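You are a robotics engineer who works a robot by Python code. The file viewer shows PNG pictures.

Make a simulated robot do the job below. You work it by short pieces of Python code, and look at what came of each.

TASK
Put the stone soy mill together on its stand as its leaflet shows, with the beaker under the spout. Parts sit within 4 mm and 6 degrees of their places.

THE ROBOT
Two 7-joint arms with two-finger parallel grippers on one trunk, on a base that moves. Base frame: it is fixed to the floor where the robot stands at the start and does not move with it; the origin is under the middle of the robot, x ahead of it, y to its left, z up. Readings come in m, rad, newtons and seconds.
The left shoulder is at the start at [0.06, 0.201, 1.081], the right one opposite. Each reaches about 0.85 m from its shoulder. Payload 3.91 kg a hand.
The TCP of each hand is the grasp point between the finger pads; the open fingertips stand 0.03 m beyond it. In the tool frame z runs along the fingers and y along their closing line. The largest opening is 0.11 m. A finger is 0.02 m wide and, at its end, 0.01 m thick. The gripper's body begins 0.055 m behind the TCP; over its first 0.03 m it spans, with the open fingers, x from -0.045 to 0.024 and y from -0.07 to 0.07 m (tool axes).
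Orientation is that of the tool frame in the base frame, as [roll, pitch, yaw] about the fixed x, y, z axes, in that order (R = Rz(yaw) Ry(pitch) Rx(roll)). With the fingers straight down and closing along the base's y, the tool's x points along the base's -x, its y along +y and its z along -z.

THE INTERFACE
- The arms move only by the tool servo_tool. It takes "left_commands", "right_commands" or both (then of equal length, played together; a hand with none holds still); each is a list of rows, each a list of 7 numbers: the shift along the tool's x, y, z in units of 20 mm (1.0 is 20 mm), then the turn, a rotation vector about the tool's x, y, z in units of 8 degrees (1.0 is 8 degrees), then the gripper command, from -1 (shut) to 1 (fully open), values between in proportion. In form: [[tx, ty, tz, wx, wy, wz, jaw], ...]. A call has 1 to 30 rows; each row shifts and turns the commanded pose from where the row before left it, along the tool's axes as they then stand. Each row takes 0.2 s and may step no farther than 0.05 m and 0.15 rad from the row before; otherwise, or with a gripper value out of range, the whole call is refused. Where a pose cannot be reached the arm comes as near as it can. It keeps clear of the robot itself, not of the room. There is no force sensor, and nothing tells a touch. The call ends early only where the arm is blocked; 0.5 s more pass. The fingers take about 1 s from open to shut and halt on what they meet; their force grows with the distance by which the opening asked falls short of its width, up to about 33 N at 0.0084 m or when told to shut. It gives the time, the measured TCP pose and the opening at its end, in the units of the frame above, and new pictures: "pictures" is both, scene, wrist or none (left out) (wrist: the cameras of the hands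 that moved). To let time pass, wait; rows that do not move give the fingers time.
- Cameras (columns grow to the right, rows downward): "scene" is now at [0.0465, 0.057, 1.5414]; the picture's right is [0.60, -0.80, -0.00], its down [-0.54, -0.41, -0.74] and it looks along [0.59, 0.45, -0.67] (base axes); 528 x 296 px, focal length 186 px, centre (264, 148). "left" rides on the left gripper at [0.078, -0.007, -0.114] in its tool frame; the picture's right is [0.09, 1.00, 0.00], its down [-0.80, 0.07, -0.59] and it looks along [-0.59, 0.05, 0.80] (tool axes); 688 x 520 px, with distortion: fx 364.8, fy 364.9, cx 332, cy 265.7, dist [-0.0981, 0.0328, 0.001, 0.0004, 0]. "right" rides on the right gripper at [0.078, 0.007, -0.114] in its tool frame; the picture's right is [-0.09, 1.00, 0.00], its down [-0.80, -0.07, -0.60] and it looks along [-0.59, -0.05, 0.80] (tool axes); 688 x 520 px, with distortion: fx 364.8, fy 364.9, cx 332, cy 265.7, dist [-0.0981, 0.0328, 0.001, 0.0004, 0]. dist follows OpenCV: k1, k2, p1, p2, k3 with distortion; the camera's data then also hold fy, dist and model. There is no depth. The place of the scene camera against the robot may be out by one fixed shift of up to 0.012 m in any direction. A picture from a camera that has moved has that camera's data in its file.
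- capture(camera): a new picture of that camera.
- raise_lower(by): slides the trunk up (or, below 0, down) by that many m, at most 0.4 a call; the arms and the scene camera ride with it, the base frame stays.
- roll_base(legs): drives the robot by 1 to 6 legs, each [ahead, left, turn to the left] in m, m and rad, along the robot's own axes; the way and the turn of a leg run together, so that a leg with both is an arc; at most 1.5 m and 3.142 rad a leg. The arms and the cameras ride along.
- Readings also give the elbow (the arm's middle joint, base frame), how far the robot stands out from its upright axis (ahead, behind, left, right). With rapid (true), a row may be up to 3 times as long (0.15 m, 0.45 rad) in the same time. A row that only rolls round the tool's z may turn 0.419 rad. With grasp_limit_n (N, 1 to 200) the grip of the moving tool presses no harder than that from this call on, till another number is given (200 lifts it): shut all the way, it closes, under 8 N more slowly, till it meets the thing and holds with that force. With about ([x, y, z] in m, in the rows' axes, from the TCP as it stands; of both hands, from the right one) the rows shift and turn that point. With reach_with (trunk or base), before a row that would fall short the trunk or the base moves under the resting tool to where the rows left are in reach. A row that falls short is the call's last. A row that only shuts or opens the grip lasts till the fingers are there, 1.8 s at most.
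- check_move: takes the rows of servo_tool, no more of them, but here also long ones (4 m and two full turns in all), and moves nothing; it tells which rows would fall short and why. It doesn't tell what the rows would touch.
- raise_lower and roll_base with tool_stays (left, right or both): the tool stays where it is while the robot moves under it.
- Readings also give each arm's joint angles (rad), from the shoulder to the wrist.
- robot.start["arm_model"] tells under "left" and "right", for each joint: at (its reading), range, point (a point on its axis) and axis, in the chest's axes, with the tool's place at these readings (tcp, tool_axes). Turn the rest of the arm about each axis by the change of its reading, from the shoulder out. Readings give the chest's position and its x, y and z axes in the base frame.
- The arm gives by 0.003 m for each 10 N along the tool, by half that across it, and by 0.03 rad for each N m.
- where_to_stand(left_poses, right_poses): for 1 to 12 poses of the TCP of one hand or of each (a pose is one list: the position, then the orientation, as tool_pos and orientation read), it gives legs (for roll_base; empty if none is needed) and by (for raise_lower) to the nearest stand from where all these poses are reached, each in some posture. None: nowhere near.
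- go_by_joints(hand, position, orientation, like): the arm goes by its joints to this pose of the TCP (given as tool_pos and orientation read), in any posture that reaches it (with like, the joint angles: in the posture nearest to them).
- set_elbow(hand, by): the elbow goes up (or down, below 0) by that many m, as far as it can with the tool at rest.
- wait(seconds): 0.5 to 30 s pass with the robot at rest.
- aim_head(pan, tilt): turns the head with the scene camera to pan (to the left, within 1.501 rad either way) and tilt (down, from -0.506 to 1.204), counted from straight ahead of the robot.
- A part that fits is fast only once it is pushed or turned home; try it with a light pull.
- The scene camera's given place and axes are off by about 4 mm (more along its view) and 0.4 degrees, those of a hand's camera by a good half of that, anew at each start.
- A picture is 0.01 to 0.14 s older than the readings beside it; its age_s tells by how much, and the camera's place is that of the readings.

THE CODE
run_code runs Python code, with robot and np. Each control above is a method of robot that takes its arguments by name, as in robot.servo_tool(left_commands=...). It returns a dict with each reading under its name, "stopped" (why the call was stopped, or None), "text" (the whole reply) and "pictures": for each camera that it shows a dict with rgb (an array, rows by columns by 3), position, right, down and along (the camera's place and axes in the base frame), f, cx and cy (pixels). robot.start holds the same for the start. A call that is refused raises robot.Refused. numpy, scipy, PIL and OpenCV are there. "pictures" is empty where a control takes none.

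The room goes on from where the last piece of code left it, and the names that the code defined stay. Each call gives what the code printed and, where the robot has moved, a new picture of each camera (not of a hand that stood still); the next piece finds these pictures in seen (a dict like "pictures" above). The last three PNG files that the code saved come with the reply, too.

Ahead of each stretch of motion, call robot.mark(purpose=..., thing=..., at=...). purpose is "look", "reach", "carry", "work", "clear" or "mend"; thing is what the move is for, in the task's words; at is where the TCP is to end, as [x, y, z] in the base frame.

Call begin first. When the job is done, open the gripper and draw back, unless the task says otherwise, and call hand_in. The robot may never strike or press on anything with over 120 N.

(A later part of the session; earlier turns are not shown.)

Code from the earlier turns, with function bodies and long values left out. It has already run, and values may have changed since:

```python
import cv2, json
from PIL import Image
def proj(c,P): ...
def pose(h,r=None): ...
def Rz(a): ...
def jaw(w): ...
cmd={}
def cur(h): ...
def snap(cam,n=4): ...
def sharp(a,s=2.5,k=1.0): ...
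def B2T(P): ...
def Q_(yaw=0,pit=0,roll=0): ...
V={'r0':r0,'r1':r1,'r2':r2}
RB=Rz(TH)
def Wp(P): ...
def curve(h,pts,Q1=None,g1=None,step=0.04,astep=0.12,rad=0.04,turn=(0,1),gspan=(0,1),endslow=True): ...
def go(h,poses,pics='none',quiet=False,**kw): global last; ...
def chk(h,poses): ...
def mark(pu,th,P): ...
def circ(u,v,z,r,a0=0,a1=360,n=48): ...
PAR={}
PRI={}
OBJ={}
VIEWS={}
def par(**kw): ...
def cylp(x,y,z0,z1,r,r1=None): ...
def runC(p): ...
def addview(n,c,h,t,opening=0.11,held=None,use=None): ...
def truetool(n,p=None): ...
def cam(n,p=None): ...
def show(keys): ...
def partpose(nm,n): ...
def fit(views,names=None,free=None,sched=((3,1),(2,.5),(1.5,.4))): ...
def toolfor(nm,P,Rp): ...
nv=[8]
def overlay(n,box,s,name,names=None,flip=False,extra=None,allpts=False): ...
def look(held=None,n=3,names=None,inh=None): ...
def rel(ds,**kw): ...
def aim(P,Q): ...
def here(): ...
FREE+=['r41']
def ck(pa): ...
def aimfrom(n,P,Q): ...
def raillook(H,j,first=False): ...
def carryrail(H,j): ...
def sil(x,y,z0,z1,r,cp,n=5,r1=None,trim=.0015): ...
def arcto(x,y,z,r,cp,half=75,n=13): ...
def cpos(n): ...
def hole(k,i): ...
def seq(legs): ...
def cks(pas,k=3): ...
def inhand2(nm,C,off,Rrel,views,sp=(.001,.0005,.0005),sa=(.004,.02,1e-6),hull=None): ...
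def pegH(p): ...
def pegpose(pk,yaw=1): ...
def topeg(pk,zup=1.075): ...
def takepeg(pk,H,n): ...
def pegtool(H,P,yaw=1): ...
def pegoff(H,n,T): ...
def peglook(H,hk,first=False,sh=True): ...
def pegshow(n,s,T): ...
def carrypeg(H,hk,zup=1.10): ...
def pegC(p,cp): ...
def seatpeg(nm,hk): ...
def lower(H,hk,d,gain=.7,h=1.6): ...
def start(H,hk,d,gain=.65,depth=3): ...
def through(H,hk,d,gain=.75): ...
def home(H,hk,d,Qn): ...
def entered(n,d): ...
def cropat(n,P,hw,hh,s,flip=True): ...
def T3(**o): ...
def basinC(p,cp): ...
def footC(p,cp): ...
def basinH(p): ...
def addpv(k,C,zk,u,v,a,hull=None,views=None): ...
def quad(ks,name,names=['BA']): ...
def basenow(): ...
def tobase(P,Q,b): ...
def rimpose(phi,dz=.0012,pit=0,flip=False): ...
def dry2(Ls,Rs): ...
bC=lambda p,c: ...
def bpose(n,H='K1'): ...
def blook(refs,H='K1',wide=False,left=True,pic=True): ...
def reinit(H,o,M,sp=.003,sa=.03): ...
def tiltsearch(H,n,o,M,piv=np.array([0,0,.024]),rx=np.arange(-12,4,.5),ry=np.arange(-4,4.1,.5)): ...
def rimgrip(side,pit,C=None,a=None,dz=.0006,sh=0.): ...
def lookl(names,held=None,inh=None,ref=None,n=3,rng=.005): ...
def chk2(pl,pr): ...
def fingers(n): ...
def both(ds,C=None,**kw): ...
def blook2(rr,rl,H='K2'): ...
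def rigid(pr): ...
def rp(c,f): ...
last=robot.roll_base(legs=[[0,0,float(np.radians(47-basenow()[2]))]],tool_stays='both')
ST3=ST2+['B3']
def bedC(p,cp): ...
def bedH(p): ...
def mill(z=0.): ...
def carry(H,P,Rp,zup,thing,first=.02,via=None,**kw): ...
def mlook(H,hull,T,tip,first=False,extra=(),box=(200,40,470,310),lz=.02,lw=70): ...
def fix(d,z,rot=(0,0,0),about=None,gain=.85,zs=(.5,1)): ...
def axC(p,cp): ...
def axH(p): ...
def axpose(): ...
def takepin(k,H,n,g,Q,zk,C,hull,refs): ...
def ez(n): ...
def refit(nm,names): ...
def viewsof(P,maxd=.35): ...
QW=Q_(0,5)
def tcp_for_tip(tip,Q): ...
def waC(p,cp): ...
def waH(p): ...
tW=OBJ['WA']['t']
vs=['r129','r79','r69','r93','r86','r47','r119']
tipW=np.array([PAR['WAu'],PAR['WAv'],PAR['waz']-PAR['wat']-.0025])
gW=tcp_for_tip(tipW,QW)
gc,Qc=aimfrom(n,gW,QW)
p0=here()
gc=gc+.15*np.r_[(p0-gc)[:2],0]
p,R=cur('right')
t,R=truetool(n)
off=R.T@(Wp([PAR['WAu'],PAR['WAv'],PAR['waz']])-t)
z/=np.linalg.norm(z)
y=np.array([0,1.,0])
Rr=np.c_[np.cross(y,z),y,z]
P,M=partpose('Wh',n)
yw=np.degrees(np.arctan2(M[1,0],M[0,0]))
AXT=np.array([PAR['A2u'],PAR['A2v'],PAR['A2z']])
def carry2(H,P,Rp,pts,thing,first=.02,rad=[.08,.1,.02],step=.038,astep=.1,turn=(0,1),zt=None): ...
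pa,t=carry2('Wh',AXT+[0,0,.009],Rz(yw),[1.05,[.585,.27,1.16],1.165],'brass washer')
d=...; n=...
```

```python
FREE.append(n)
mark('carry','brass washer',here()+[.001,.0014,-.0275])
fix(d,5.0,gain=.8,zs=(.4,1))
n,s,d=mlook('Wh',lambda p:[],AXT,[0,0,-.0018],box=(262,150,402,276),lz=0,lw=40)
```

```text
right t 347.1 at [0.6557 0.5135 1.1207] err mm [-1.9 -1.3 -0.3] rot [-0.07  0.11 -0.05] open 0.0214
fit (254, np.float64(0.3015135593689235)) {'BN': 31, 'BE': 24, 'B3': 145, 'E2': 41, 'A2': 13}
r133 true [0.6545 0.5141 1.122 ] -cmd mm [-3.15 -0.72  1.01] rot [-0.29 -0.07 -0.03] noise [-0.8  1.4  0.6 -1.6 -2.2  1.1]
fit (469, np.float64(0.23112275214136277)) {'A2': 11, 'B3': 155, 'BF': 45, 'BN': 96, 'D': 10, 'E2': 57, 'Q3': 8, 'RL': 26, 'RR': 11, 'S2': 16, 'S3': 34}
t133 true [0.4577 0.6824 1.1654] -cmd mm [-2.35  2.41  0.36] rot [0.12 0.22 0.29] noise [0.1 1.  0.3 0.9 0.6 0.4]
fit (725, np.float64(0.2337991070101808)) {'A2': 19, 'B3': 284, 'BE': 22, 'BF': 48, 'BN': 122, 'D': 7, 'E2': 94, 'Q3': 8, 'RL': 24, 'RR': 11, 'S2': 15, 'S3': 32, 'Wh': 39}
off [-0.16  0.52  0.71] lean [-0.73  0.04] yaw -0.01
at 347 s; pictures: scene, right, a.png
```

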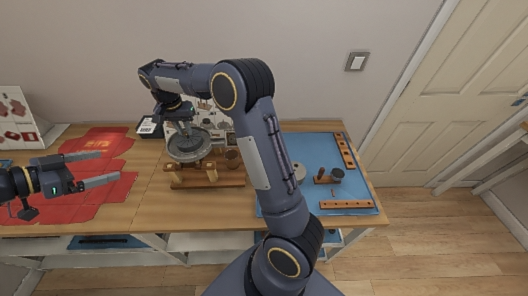

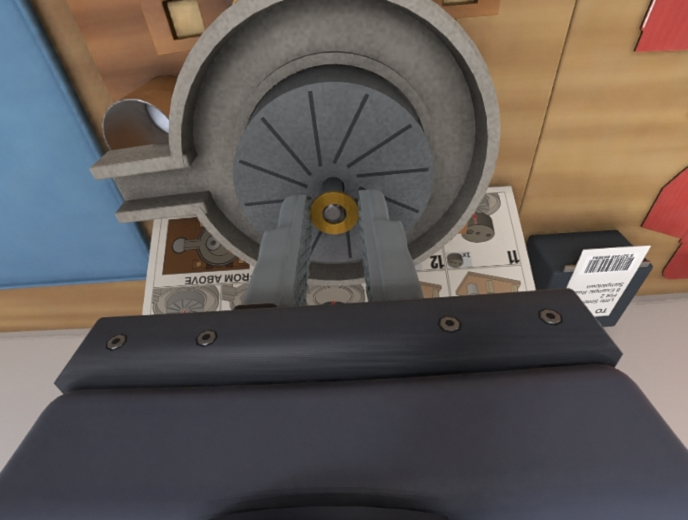

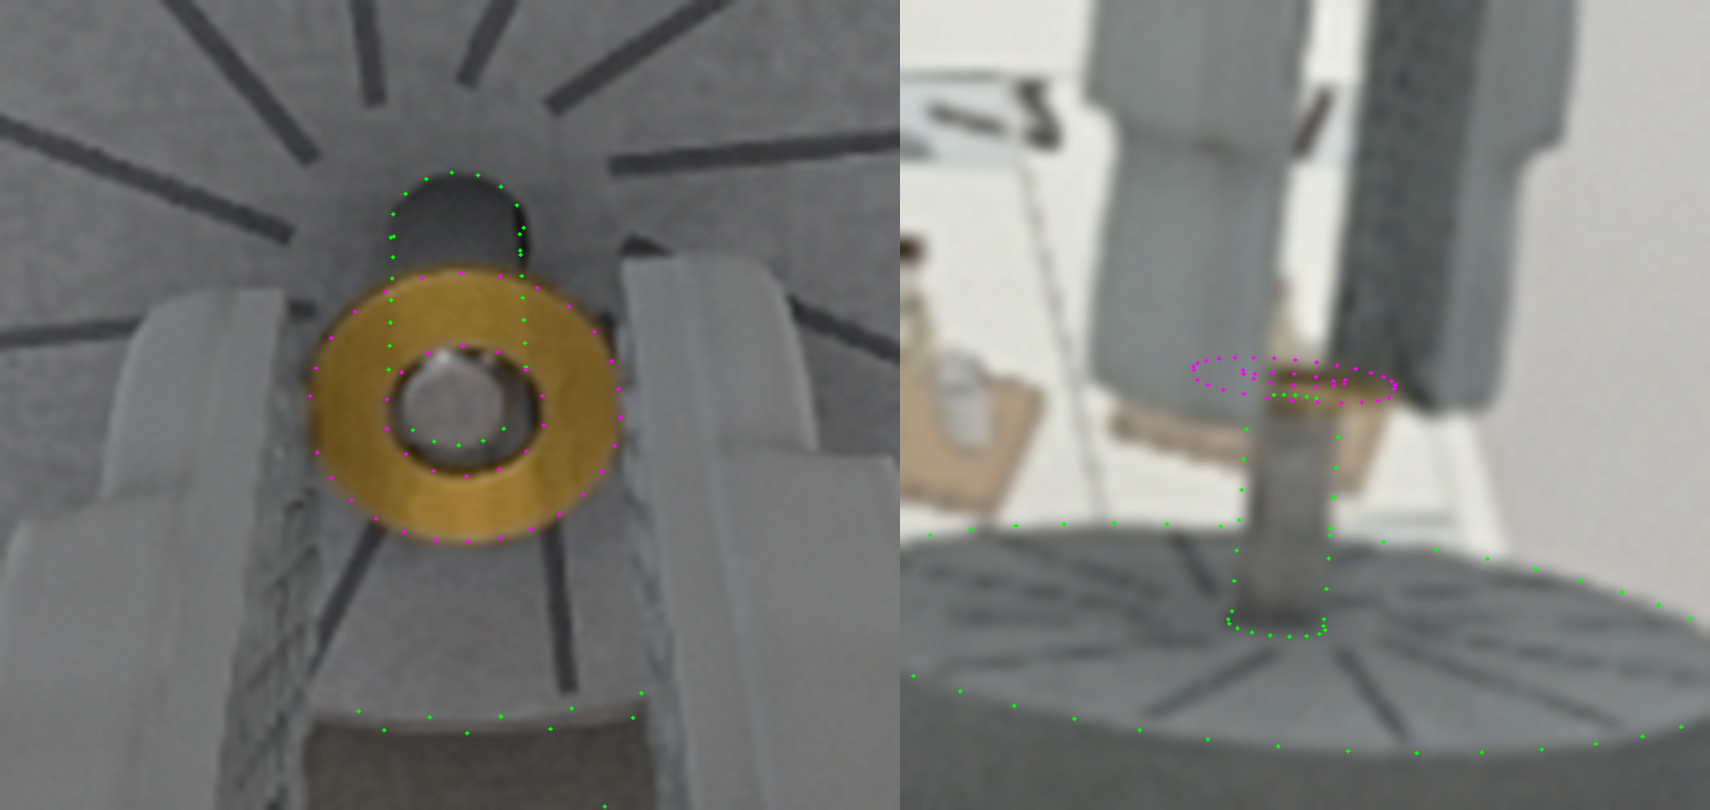

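```python
fix([-.16,.8],8.0,gain=.7,zs=(.3,.65,1))
n,s,d=mlook('Wh',lambda p:[],AXT,[0,0,-.0018],box=(262,150,402,276),lz=-.005,lw=40)
```

```text
right t 347.9 at [0.655  0.5114 1.1125] err mm [-2.8 -2.8 -0.5] rot [-0.07  0.11 -0.05] open 0.0214
fit (256, np.float64(0.33767452498159545)) {'BN': 30, 'BE': 30, 'B3': 143, 'E2': 40, 'A2': 13}
r134 true [0.6551 0.5127 1.1133] -cmd mm [-2.68 -1.59  0.26] rot [-0.29  0.01 -0.03] noise [-0.5  1.5 -0.   0.2 -2.1 -0.3]
fit (468, np.float64(0.22841357744093438)) {'A2': 7, 'B3': 157, 'BF': 46, 'BN': 96, 'D': 10, 'E2': 55, 'Q3': 8, 'RL': 28, 'RR': 11, 'S2': 16, 'S3': 34}
t134 true [0.4577 0.6825 1.1653] -cmd mm [-2.26  2.48  0.34] rot [0.12 0.22 0.3 ] noise [0.1 1.  0.3 0.9 0.7 0.4]
fit (700, np.float64(0.23357317652985832)) {'A2': 17, 'B3': 277, 'BE': 25, 'BF': 49, 'BN': 122, 'D': 13, 'E2': 84, 'Q3': 8, 'RL': 24, 'RR': 11, 'S2': 16, 'S3': 33, 'Wh': 21}
off [ 0.39 -0.9  -8.01] lean [-0.66  0.02] yaw -0.0
at 348 s; pictures: scene, right, a.png
```

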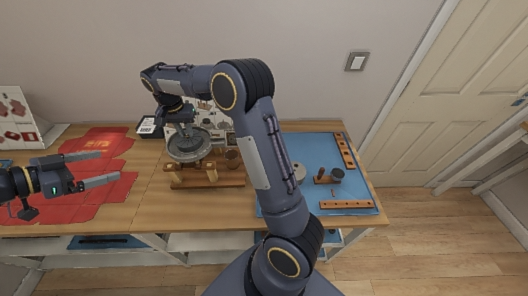

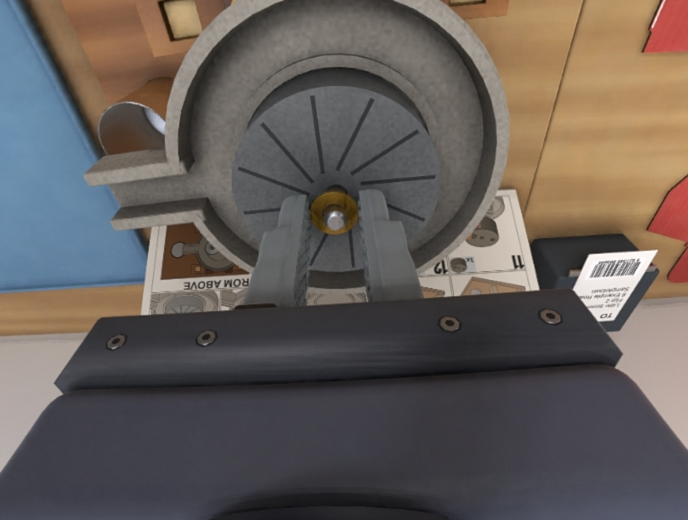

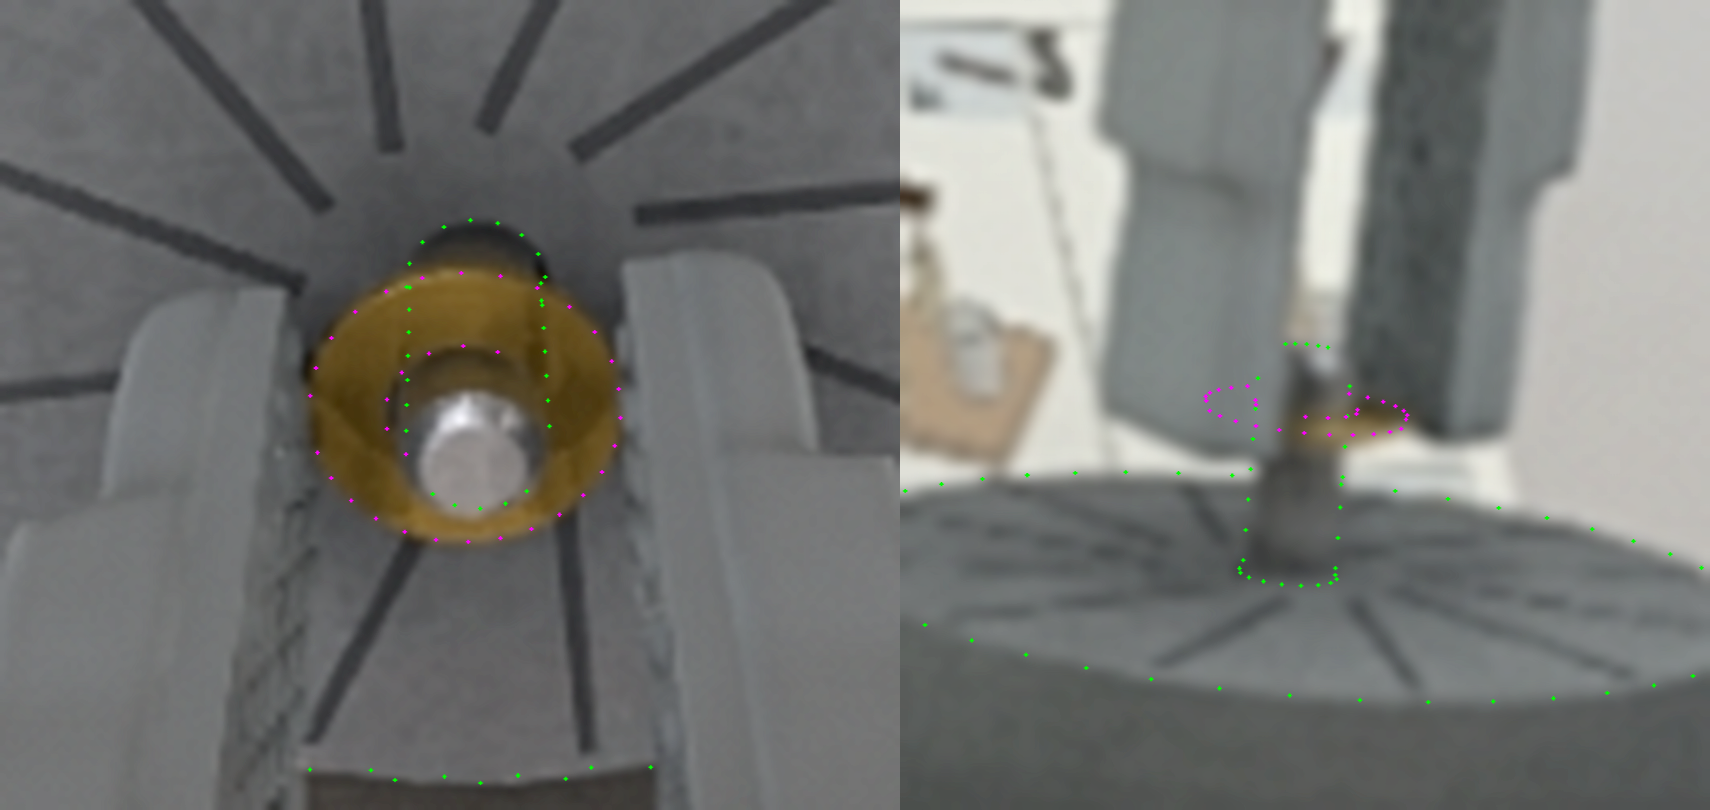

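```python
fix([.39,-.9],12.2,gain=.65,zs=(.25,.55,.85,1))
n,s,d=mlook('Wh',lambda p:[],AXT,[0,0,-.0018],box=(262,150,402,276),lz=-.012,lw=40)
t,R=truetool(n);print('tip z above bed',(B2T(t+R@[.01,0,.03])[2]-PAR['E2z'])*1000)
```

```text
right t 349.0 at [0.6548 0.513  1.1001] err mm [-2.7 -1.8 -0.7] rot [-0.07  0.11 -0.05] open 0.0214
fit (203, np.float64(0.360328771693144)) {'D': 6, 'BN': 29, 'BE': 25, 'B3': 104, 'E2': 27, 'A2': 12}
r135 true [0.6549 0.5131 1.101 ] -cmd mm [-2.54 -1.71  0.23] rot [-0.23  0.15 -0.03] noise [-0.9  0.3  0.9 -1.5 -0.4  0.5]
fit (462, np.float64(0.2369916922897799)) {'A2': 6, 'B3': 159, 'BF': 46, 'BN': 94, 'D': 10, 'E2': 50, 'Q3': 8, 'RL': 27, 'RR': 12, 'S2': 16, 'S3': 34}
t135 true [0.4577 0.6824 1.1654] -cmd mm [-2.32  2.39  0.38] rot [0.12 0.23 0.3 ] noise [0.1 1.  0.4 0.9 0.8 0.5]
fit (686, np.float64(0.2347639958757623)) {'A2': 21, 'B3': 268, 'BE': 25, 'BF': 48, 'BN': 125, 'D': 12, 'E2': 83, 'Q3': 8, 'RL': 25, 'RR': 11, 'S2': 15, 'S3': 32, 'Wh': 13}
off [ -0.11  -0.3  -20.14] lean [-0.6   0.01] yaw 0.02
tip z above bed 1.124518498903937
at 349 s; pictures: scene, right, a.png
```

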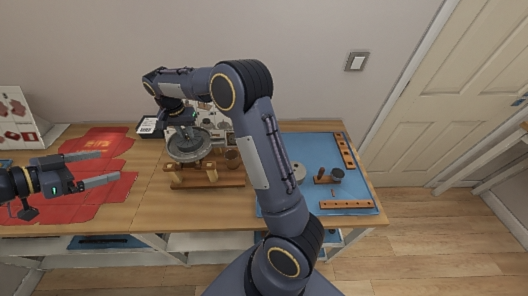

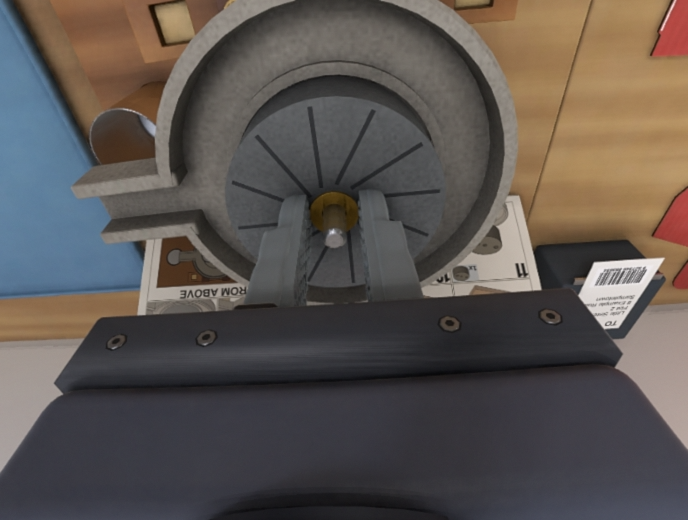

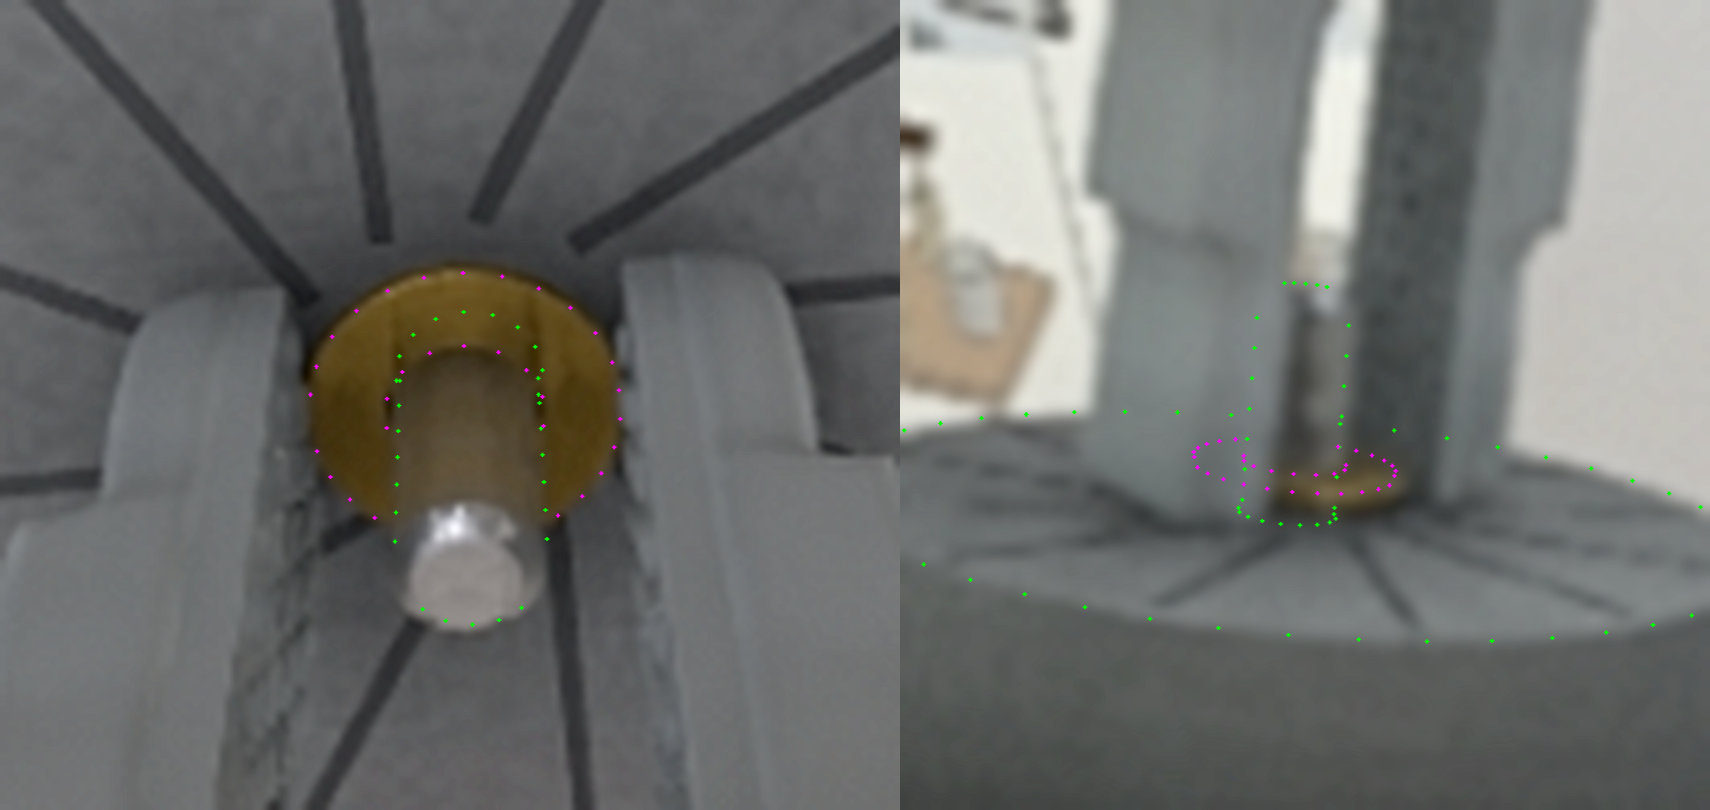

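```python
mark('clear','brass washer',here()+[0,0,.04]);p,R=cur('right')
go('right',[(p,R,jaw(.034))]*2+[(p+[0,0,.008],R,jaw(.036)),(p+[0,0,.022],R,jaw(.04)),(p+[0,0,.04],R,jaw(.05))],grasp_limit_n=200)
par(W2z=(PAR['E2z']+.0018,.002));addpv('W2',waC,'W2z',PAR['A2u'],PAR['A2v'],0,None,[last['clock']-.5,1e9]);PRI['W2a']=(0,1e-6)
n=look(names=ST3);s=lookl(ST3,rng=.002);FREE.append(n)
fit([n,s],ST3+['W2'],lambda k:k in('W2u','W2v','W2z') or k.startswith((n+'_',s+'_')),((2,.6),(1.5,.4),(1.2,.3)));show(['W2u','W2v','W2z','E2z','A2z'])
def two(n,s,T,w1=60,w2=40):
    a=proj(cam(n),Wp(T)[None])[0].round().astype(int);b=proj(cam(s),Wp(T)[None])[0].round().astype(int)
    A=overlay(n,(a[0]-w1,a[1]-w1,a[0]+w1,a[1]+w1),810/(2*w1),None);B=overlay(s,(b[0]-w2,b[1]-w2,b[0]+w2,b[1]+w2),810/(2*w2),None,flip=True)
    Image.fromarray(np.hstack([A[:810],B[:810]])).save('a.png')
two(n,s,AXT-[0,0,.015])
```

```text
right t 350.9 at [0.6535 0.514  1.14  ] err mm [-4.  -0.8 -0.8] rot [-0.13  0.22 -0.06] open 0.0502
fit (266, np.float64(0.2555410446884834)) {'D': 6, 'BN': 30, 'BE': 29, 'B3': 142, 'E2': 44, 'A2': 15}
r136 true [0.6536 0.5134 1.1411] -cmd mm [-3.9  -1.47  0.36] rot [-0.4   0.06 -0.  ] noise [-0.8 -0.2  0.6 -2.2 -1.  -1.2]
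fit (470, np.float64(0.22244621157701489)) {'A2': 13, 'B3': 155, 'BF': 45, 'BN': 94, 'D': 10, 'E2': 58, 'Q3': 8, 'RL': 27, 'RR': 11, 'S2': 16, 'S3': 33}
t136 true [0.4577 0.6825 1.1653] -cmd mm [-2.26  2.5   0.33] rot [0.12 0.22 0.3 ] noise [0.2 1.  0.3 0.9 0.7 0.4]
fit (720, np.float64(0.22476788820590998)) {'A2': 27, 'B3': 278, 'BE': 26, 'BF': 48, 'BN': 119, 'D': 6, 'E2': 101, 'Q3': 8, 'RL': 24, 'RR': 12, 'S2': 16, 'S3': 33, 'W2': 22}
W2u=657.54±0.32  W2v=513.83±0.14  W2z=1071.09±0.42  E2z=1069.30±0.08  A2z=1093.01±0.85
at 351 s; pictures: scene, right, a.png
```

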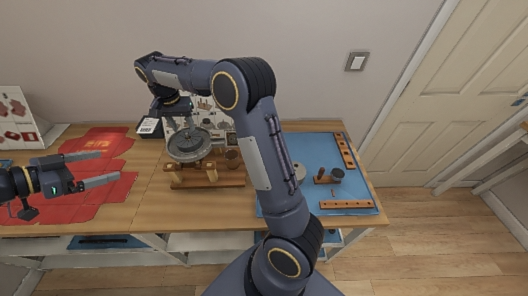

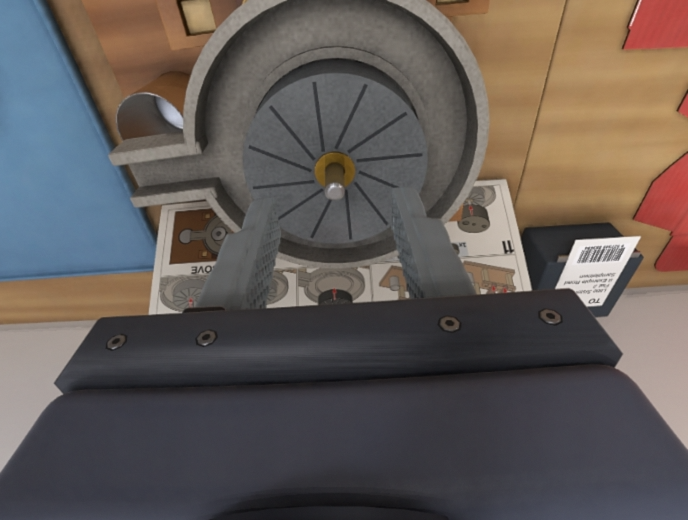

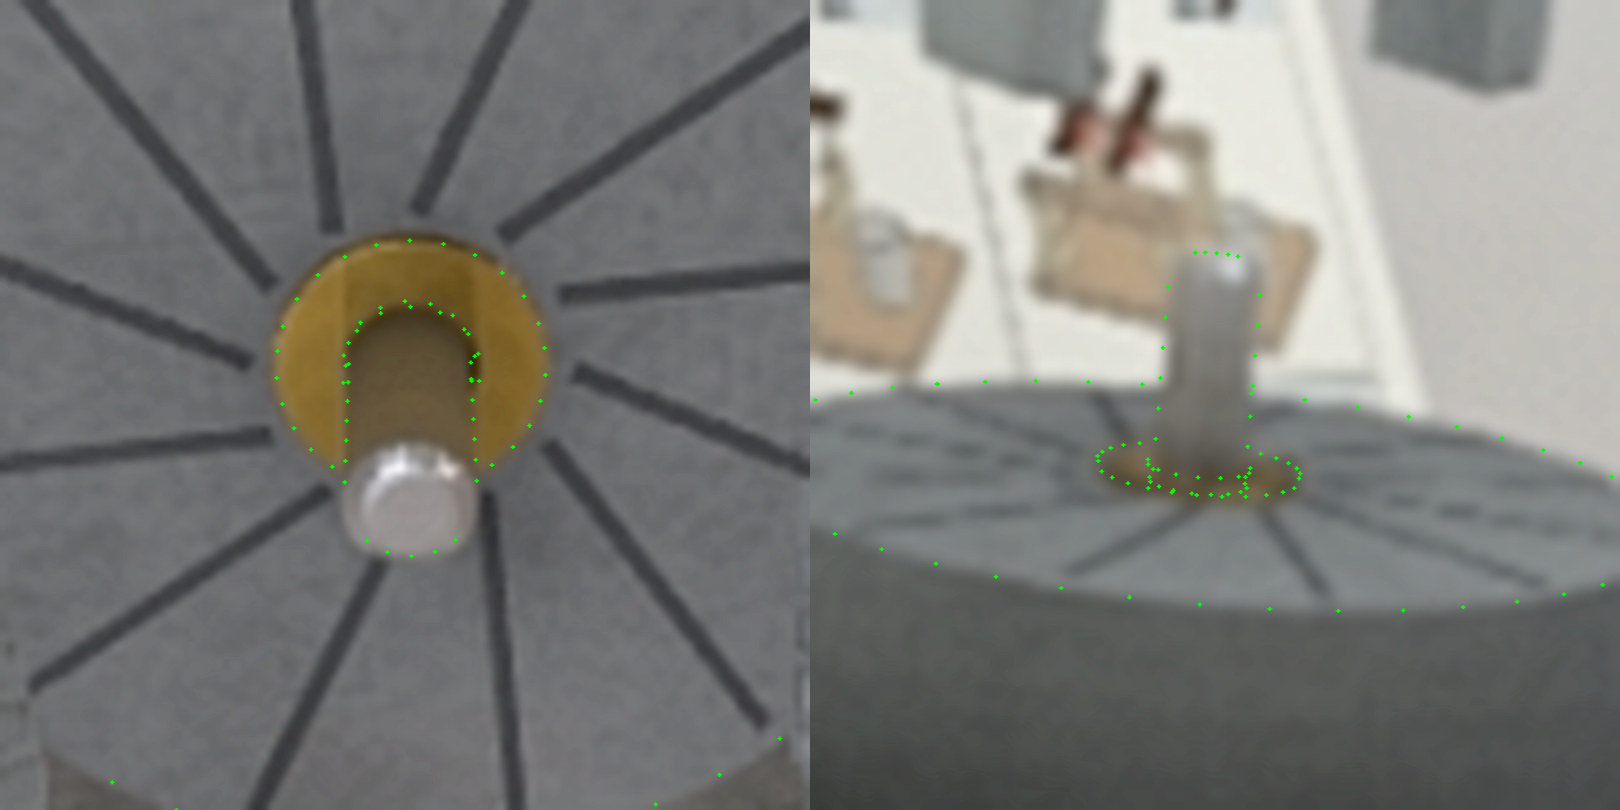

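```python
ST3.append('W2')
print([ (k,round(v,5)) for k,v in PAR.items() if k.startswith(('ru','rn','un'))])
cl=[c.cell_contents for c in OBJ['UN']['f'].__closure__];print(cl)
L=viewsof([.80,.45,.93],.6);print(L[:12])
```

```text
[]
[<function runC at 0x7fc6e1179e40>, 'UN', 'uz']
[(0.209, 'r29', [356, 268], [0.611, 0.446, 1.017]), (0.21, 'r30', [357, 266], [0.611, 0.445, 1.02]), (0.213, 'r28', [352, 251], [0.611, 0.447, 1.03]), (0.215, 'r45', [191, 62], [0.726, 0.431, 1.131]), (0.217, 'r46', [193, 63], [0.727, 0.431, 1.134]), (0.219, 'r27', [353, 237], [0.61, 0.442, 1.039]), (0.226, 'r44', [199, 60], [0.728, 0.432, 1.144]), (0.236, 'r43', [206, 54], [0.729, 0.433, 1.154]), (0.259, 'r19', [114, 283], [0.605, 0.596, 1.02]), (0.259, 'r20', [115, 282], [0.606, 0.594, 1.021]), (0.259, 'r23', [114, 284], [0.605, 0.595, 1.02]), (0.259, 'r24', [116, 281], [0.606, 0.595, 1.022])]
at 351 s; pictures: none, as the robot has not moved
```

```python
def leaf(n,res=.0003):
    c=cam(n);ss=np.arange(.34,-0.0,-res);vs=np.arange(.72,.26,-res);S,Vv=np.meshgrid(ss,vs,indexing='ij')
    a=np.arctan(.365);X=np.c_[(.775+S*np.sin(a)).ravel(),Vv.ravel(),(.867+S*np.cos(a)).ravel()]
    uv=proj(c,Wp(X)).reshape(*S.shape,2).astype(np.float32);return sharp(cv2.remap(c['rgb'],uv[...,0],uv[...,1],cv2.INTER_CUBIC),2.5,.8)
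print([(n,B2T(cam(n)['position']).round(2).tolist()) for n in VIEWS if VIEWS[n]['h']=='left' and VIEWS[n]['t']<130][:40])
print([k for k in V][:20])
```

```text
[('l0', [0.39, 0.26, 1.24]), ('lf1', [0.5, 0.49, 1.14]), ('l1', [0.27, 0.83, 1.13]), ('s15', [0.27, 0.83, 1.13]), ('s16', [0.27, 0.83, 1.13]), ('s19', [0.27, 0.83, 1.13]), ('s21', [0.27, 0.83, 1.13]), ('s25', [0.27, 0.83, 1.13]), ('s27', [0.27, 0.83, 1.13]), ('s33', [0.27, 0.83, 1.13]), ('s36', [0.27, 0.83, 1.13]), ('s38', [0.27, 0.83, 1.13]), ('s41', [0.27, 0.83, 1.13]), ('s43', [0.27, 0.83, 1.13]), ('s44', [0.27, 0.83, 1.13]), ('s45', [0.27, 0.83, 1.13])]
['r0', 'r1', 'r2', 'r3', 'r4', 'r5', 'r6', 'r7', 'r8', 'r9', 'r10', 'r11', 'r12', 'r13', 'r14', 'r15', 'r16', 'r17', 'r18', 'r19']
at 351 s; pictures: none, as the robot has not moved
```

```python
Image.fromarray(leaf('lf1')).save('a.png');Image.fromarray(leaf('l0')).save('b.png')
```

```text
at 351 s; pictures: a.png, b.png
```

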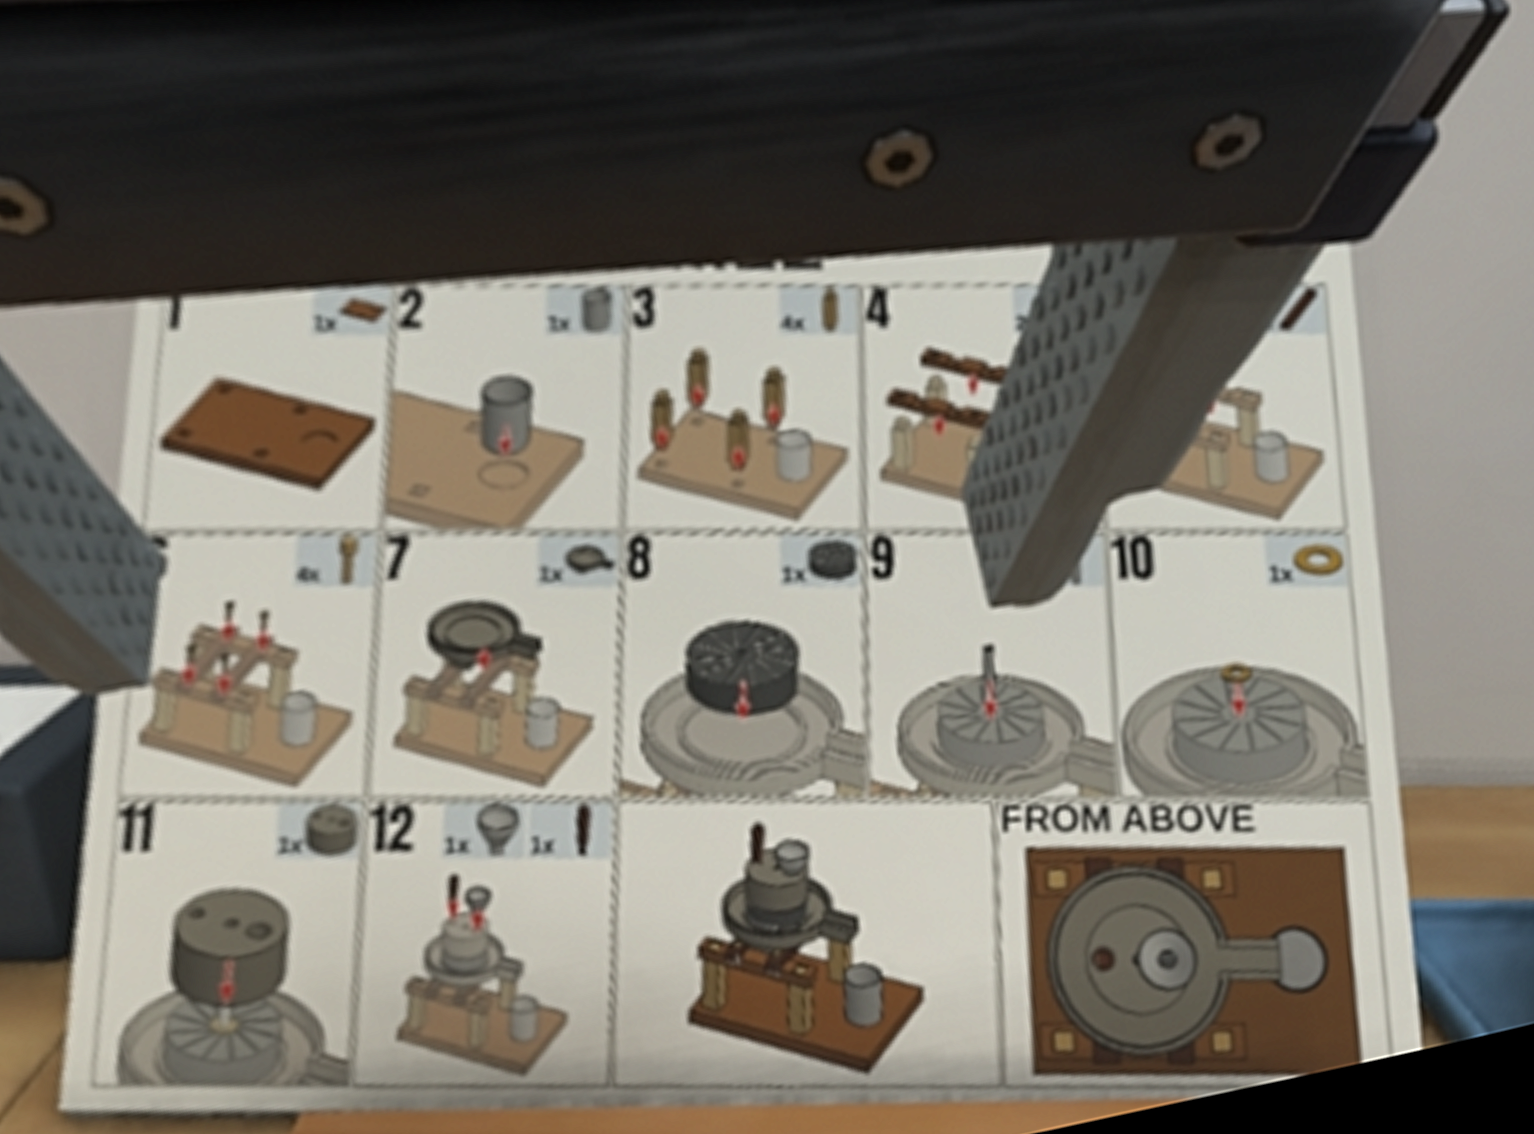

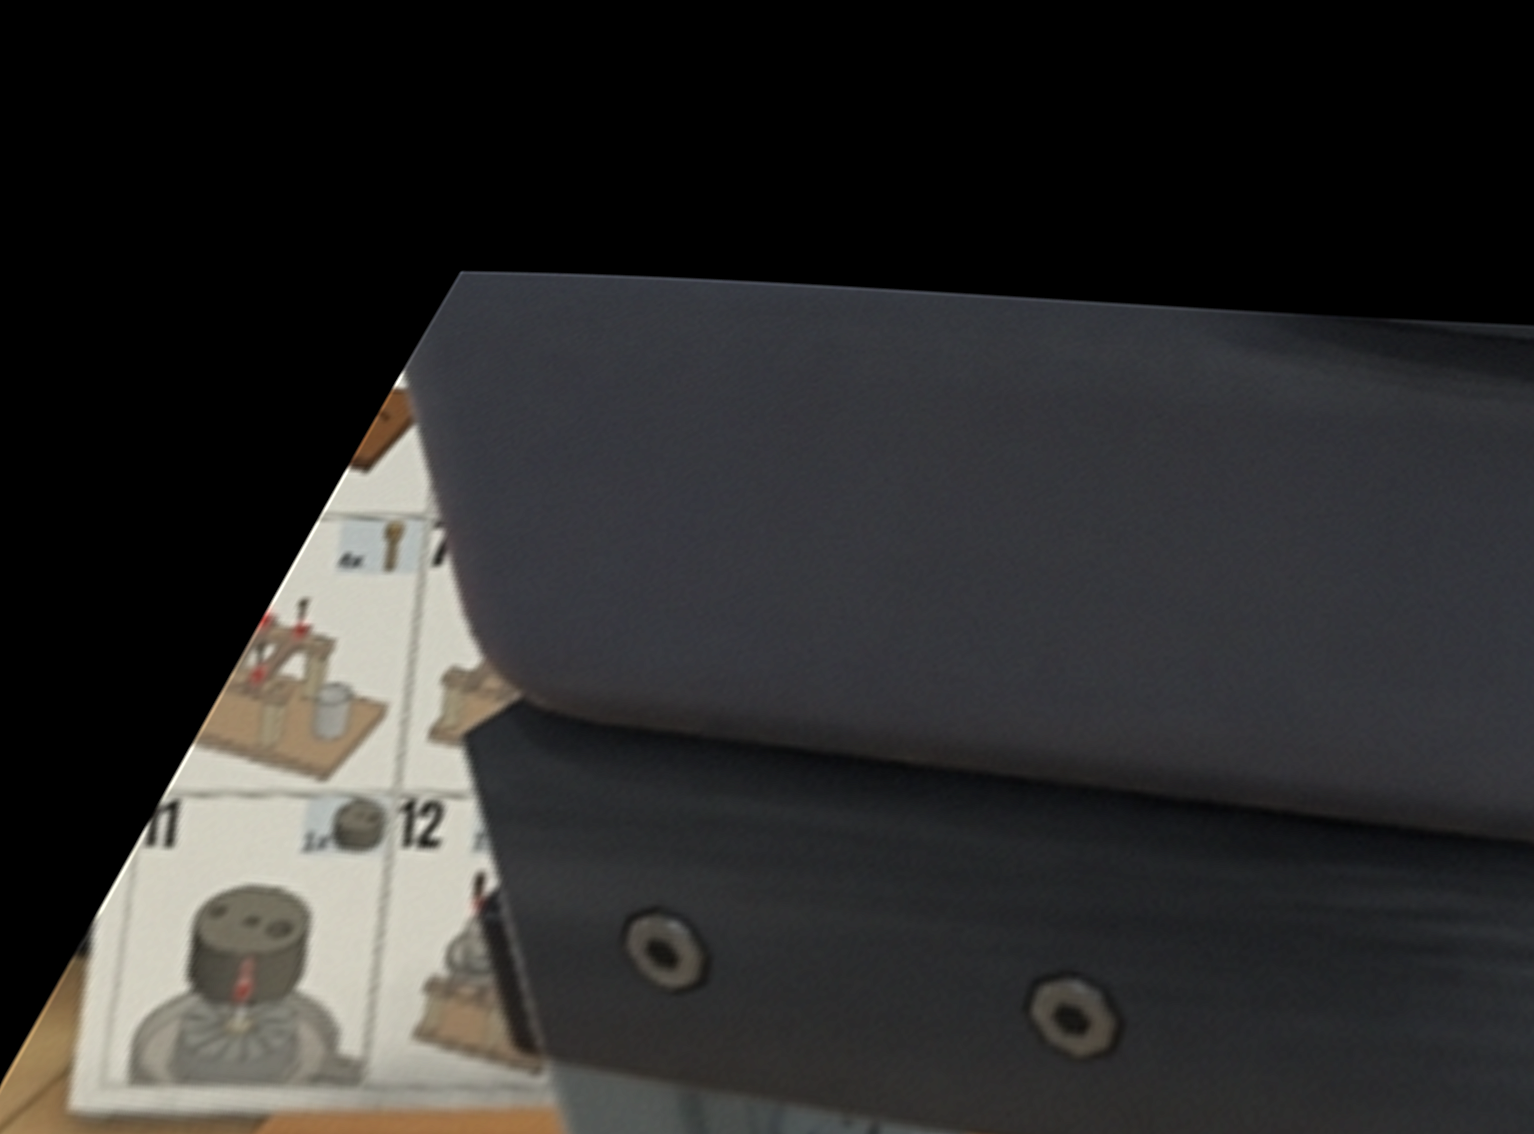

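```python
QU=Q_(55);gU=tcp_for_tip([PAR['UNu'],PAR['UNv'],PAR['uz']-.030],QU)
t,R=aim(gU+[0,0,.040],QU);p0=here()
pa=curve('right',[[.635,.33,1.15],[t[0],t[1],1.07],t],R,1.0,rad=[.1,.07],step=.04,turn=(0,.85),gspan=(0,.7))
print(gU,t,len(pa));print(np.array([B2T(x[0]) for x in pa]).round(3))
if chk('right',pa):
    mark('reach','runner stone',gU);go('right',pa);print(last['right_joint angles'])
    n=look(names=['PR','UN','HO','FN','AX']);overlay(n,(60,0,628,330),2.5,'a.png',flip=True)
```

```text
[0.6035 0.0964 0.9173] [0.6037 0.098  0.9567] 15
[[0.655 0.496 1.142]
 [0.651 0.459 1.144]
 [0.646 0.421 1.145]
 [0.642 0.384 1.145]
 [0.637 0.347 1.143]
 [0.632 0.31  1.137]
 [0.627 0.273 1.129]
 [0.623 0.238 1.118]
 [0.618 0.202 1.106]
 [0.613 0.167 1.094]
 [0.608 0.133 1.077]
 [0.605 0.109 1.049]
 [0.604 0.099 1.013]
 [0.604 0.098 0.976]
 [0.604 0.098 0.957]]
right t 354.7 at [0.6025 0.0942 0.9567] err mm [-1.2 -3.8  0. ] rot [0.07 0.27 0.1 ] open 0.1082
[0.585, 0.253, -0.473, 2.035, -0.112, 0.583, -1.079]
fit (115, np.float64(0.1149269464250054)) {'UN': 109, 'HO': 6}
r137 true [0.6025 0.0943 0.9569] -cmd mm [-1.21 -3.75  0.22] rot [0.01 0.12 0.09] noise [ 1.  -1.5 -0.1  0.4 -0.4 -0.9]
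at 355 s; pictures: scene, right, a.png
```

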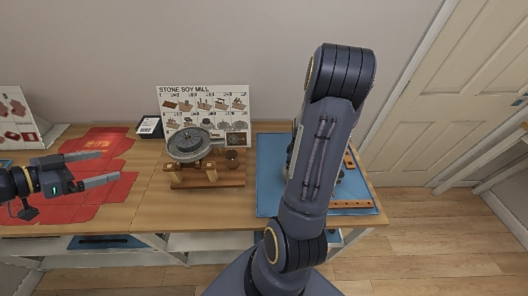

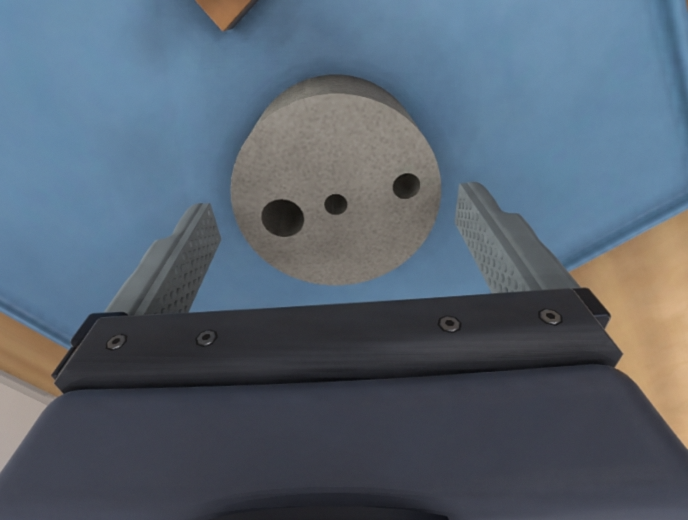

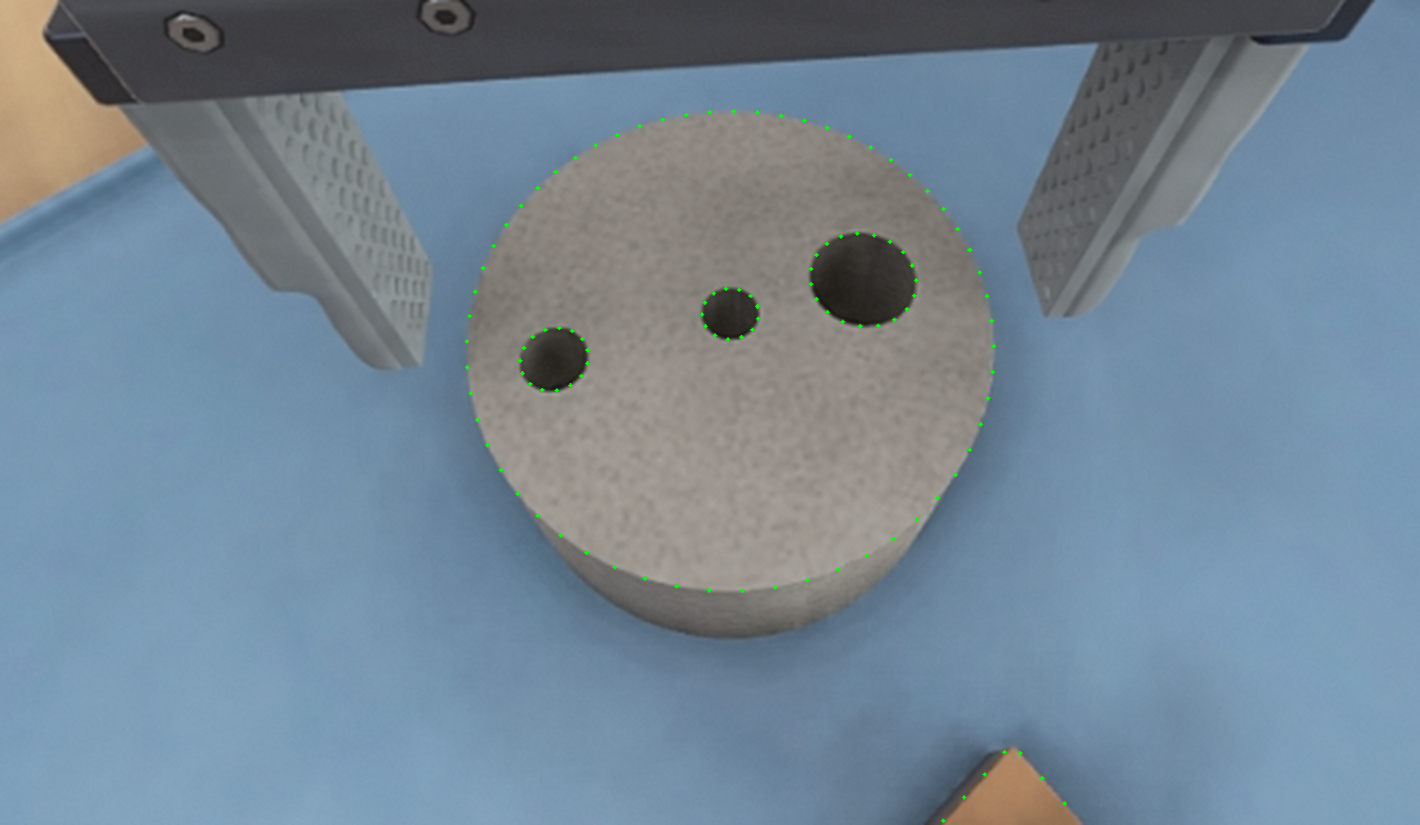

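```python
FREE.append(n)
par(uH=(.050,.0005))
def runC2(p,cp): return runC(p)+[circ(0,0,-p['uH'],p['uR'],n=49)]+sil(0,0,-p['uH'],0,p['uR'],cp,9)
def runH(p): return [cylp(0,0,-p['uH'],0,p['uR'])]
gc,Qc=aimfrom(n,gU,QU);p0=here();gc=gc+.15*np.r_[(p0-gc)[:2],0];print(gc,p0)
pa=curve('right',[gc+[0,0,.8*(p0-gc)[2]],gc],Qc,step=0.013,rad=.006);go('right',pa+[(pa[-1][0],Qc,-1)],grasp_limit_n=200)
OBJ['UN']['t'][1]=last['clock']-0.5
addview
nv[0]+=1;n='r%d'%nv[0];V[n]=snap('right',3);addview(n,V[n],'right',last['clock'],last['right_opening'],None);VIEWS[n]['cmd']=cur('right');VIEWS[n]['read']=pose('right');VIEWS[n]['q']=last['right_joint angles']
t,R=truetool(n);off=R.T@(Wp([PAR['UNu'],PAR['UNv'],PAR['uz']])-t);print('off',off*1000);off[1]=.0005
Rr=R.T@RB@Rz(np.degrees(PAR['UNa']))
inhand2('Uh',runC2,off,Rr,[n],sp=(.002,.0005,.002),sa=(.005,.02,.02),hull=runH)
fit([n],['Uh'],lambda x:x.startswith('Uh'),((3,1),(2,.6),(1.5,.4)));show([x for x in PAR if x.startswith('Uh')])
P,M=partpose('Uh',n);print(P,np.degrees(M[:2,2]),np.degrees(np.arctan2(M[1,0],M[0,0])))
overlay(n,(130,60,558,360),3,'a.png',flip=True)
```

```text
[0.6045 0.0998 0.9171] [0.6037 0.098  0.9567]
right t 357.2 at [0.6041 0.0983 0.9167] err mm [-0.4 -1.6 -0.4] rot [ 0.1   0.44 -0.03] open 0.0997
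off [ 0.8804 -0.054  -0.1549]
fit (113, np.float64(0.15492098698543116)) {'Uh': 113}
Uhp0=1.45±0.05  Uhr0=-0.29±2.02  Uhp1=0.36±0.04  Uhr1=0.55±1.62  Uhp2=0.02±0.10  Uhr2=0.44±2.57
[0.6024 0.0965 0.9171] [0.0318 0.0164] -23.780963702734077
at 357 s; pictures: scene, right, a.png
```

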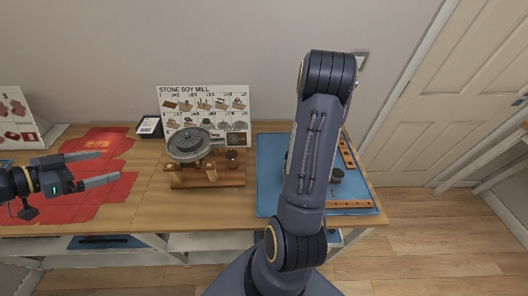

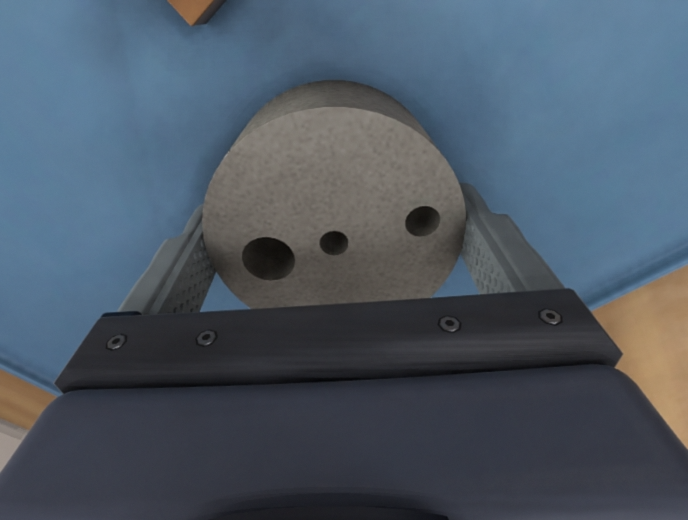

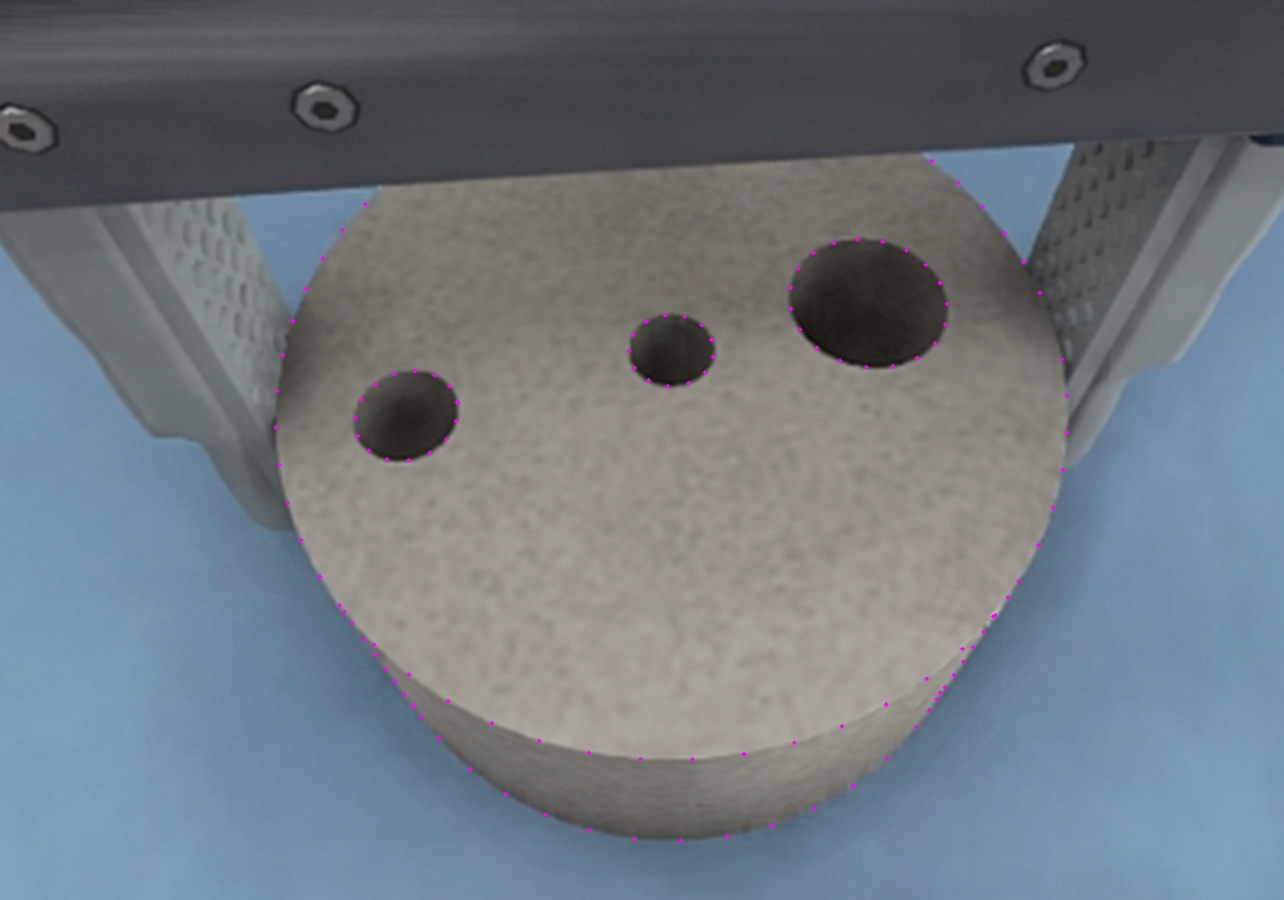

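```python
YM=-88.75
TU=AXT+[0,0,.050+.008]
t,R=aim(*toolfor('Uh',TU,Rz(YM)));mark('carry','runner stone',t)
rel([[0,0,4],[0,0,11],[0,0,21],[0,0,30]])
def rawlook(H=None):
    nv[0]+=1;n='r%d'%nv[0];V[n]=snap('right',3);addview(n,V[n],'right',last['clock'],last['right_opening'],None);VIEWS[n]['cmd']=cur('right');VIEWS[n]['read']=pose('right');VIEWS[n]['q']=last['right_joint angles']
    if H: OBJ[H]['only'].append(n)
    return n
n=rawlook('Uh');fit([n],['Uh'],lambda x:x.startswith('Uh'),((3,1),(2,.6),(1.5,.4)));show([x for x in PAR if x.startswith('Uh')])
P,M=partpose('Uh',n);print(P,np.degrees(M[:2,2]),np.degrees(np.arctan2(M[1,0],M[0,0])))
overlay(n,(130,60,558,360),3,'a.png',flip=True)
```

```text
right t 358.6 at [0.6043 0.0977 0.9464] err mm [-0.2 -2.1 -0.7] rot [ 0.07  0.4  -0.03] open 0.0997
fit (112, np.float64(0.1769750226966473)) {'Uh': 112}
Uhp0=1.45±0.05  Uhr0=-0.30±2.07  Uhp1=0.34±0.04  Uhr1=0.54±1.64  Uhp2=0.02±0.10  Uhr2=0.70±2.62
[0.6039 0.0963 0.9464] [-0.0278 -0.0385] -23.711660716675585
at 359 s; pictures: scene, right, a.png
```

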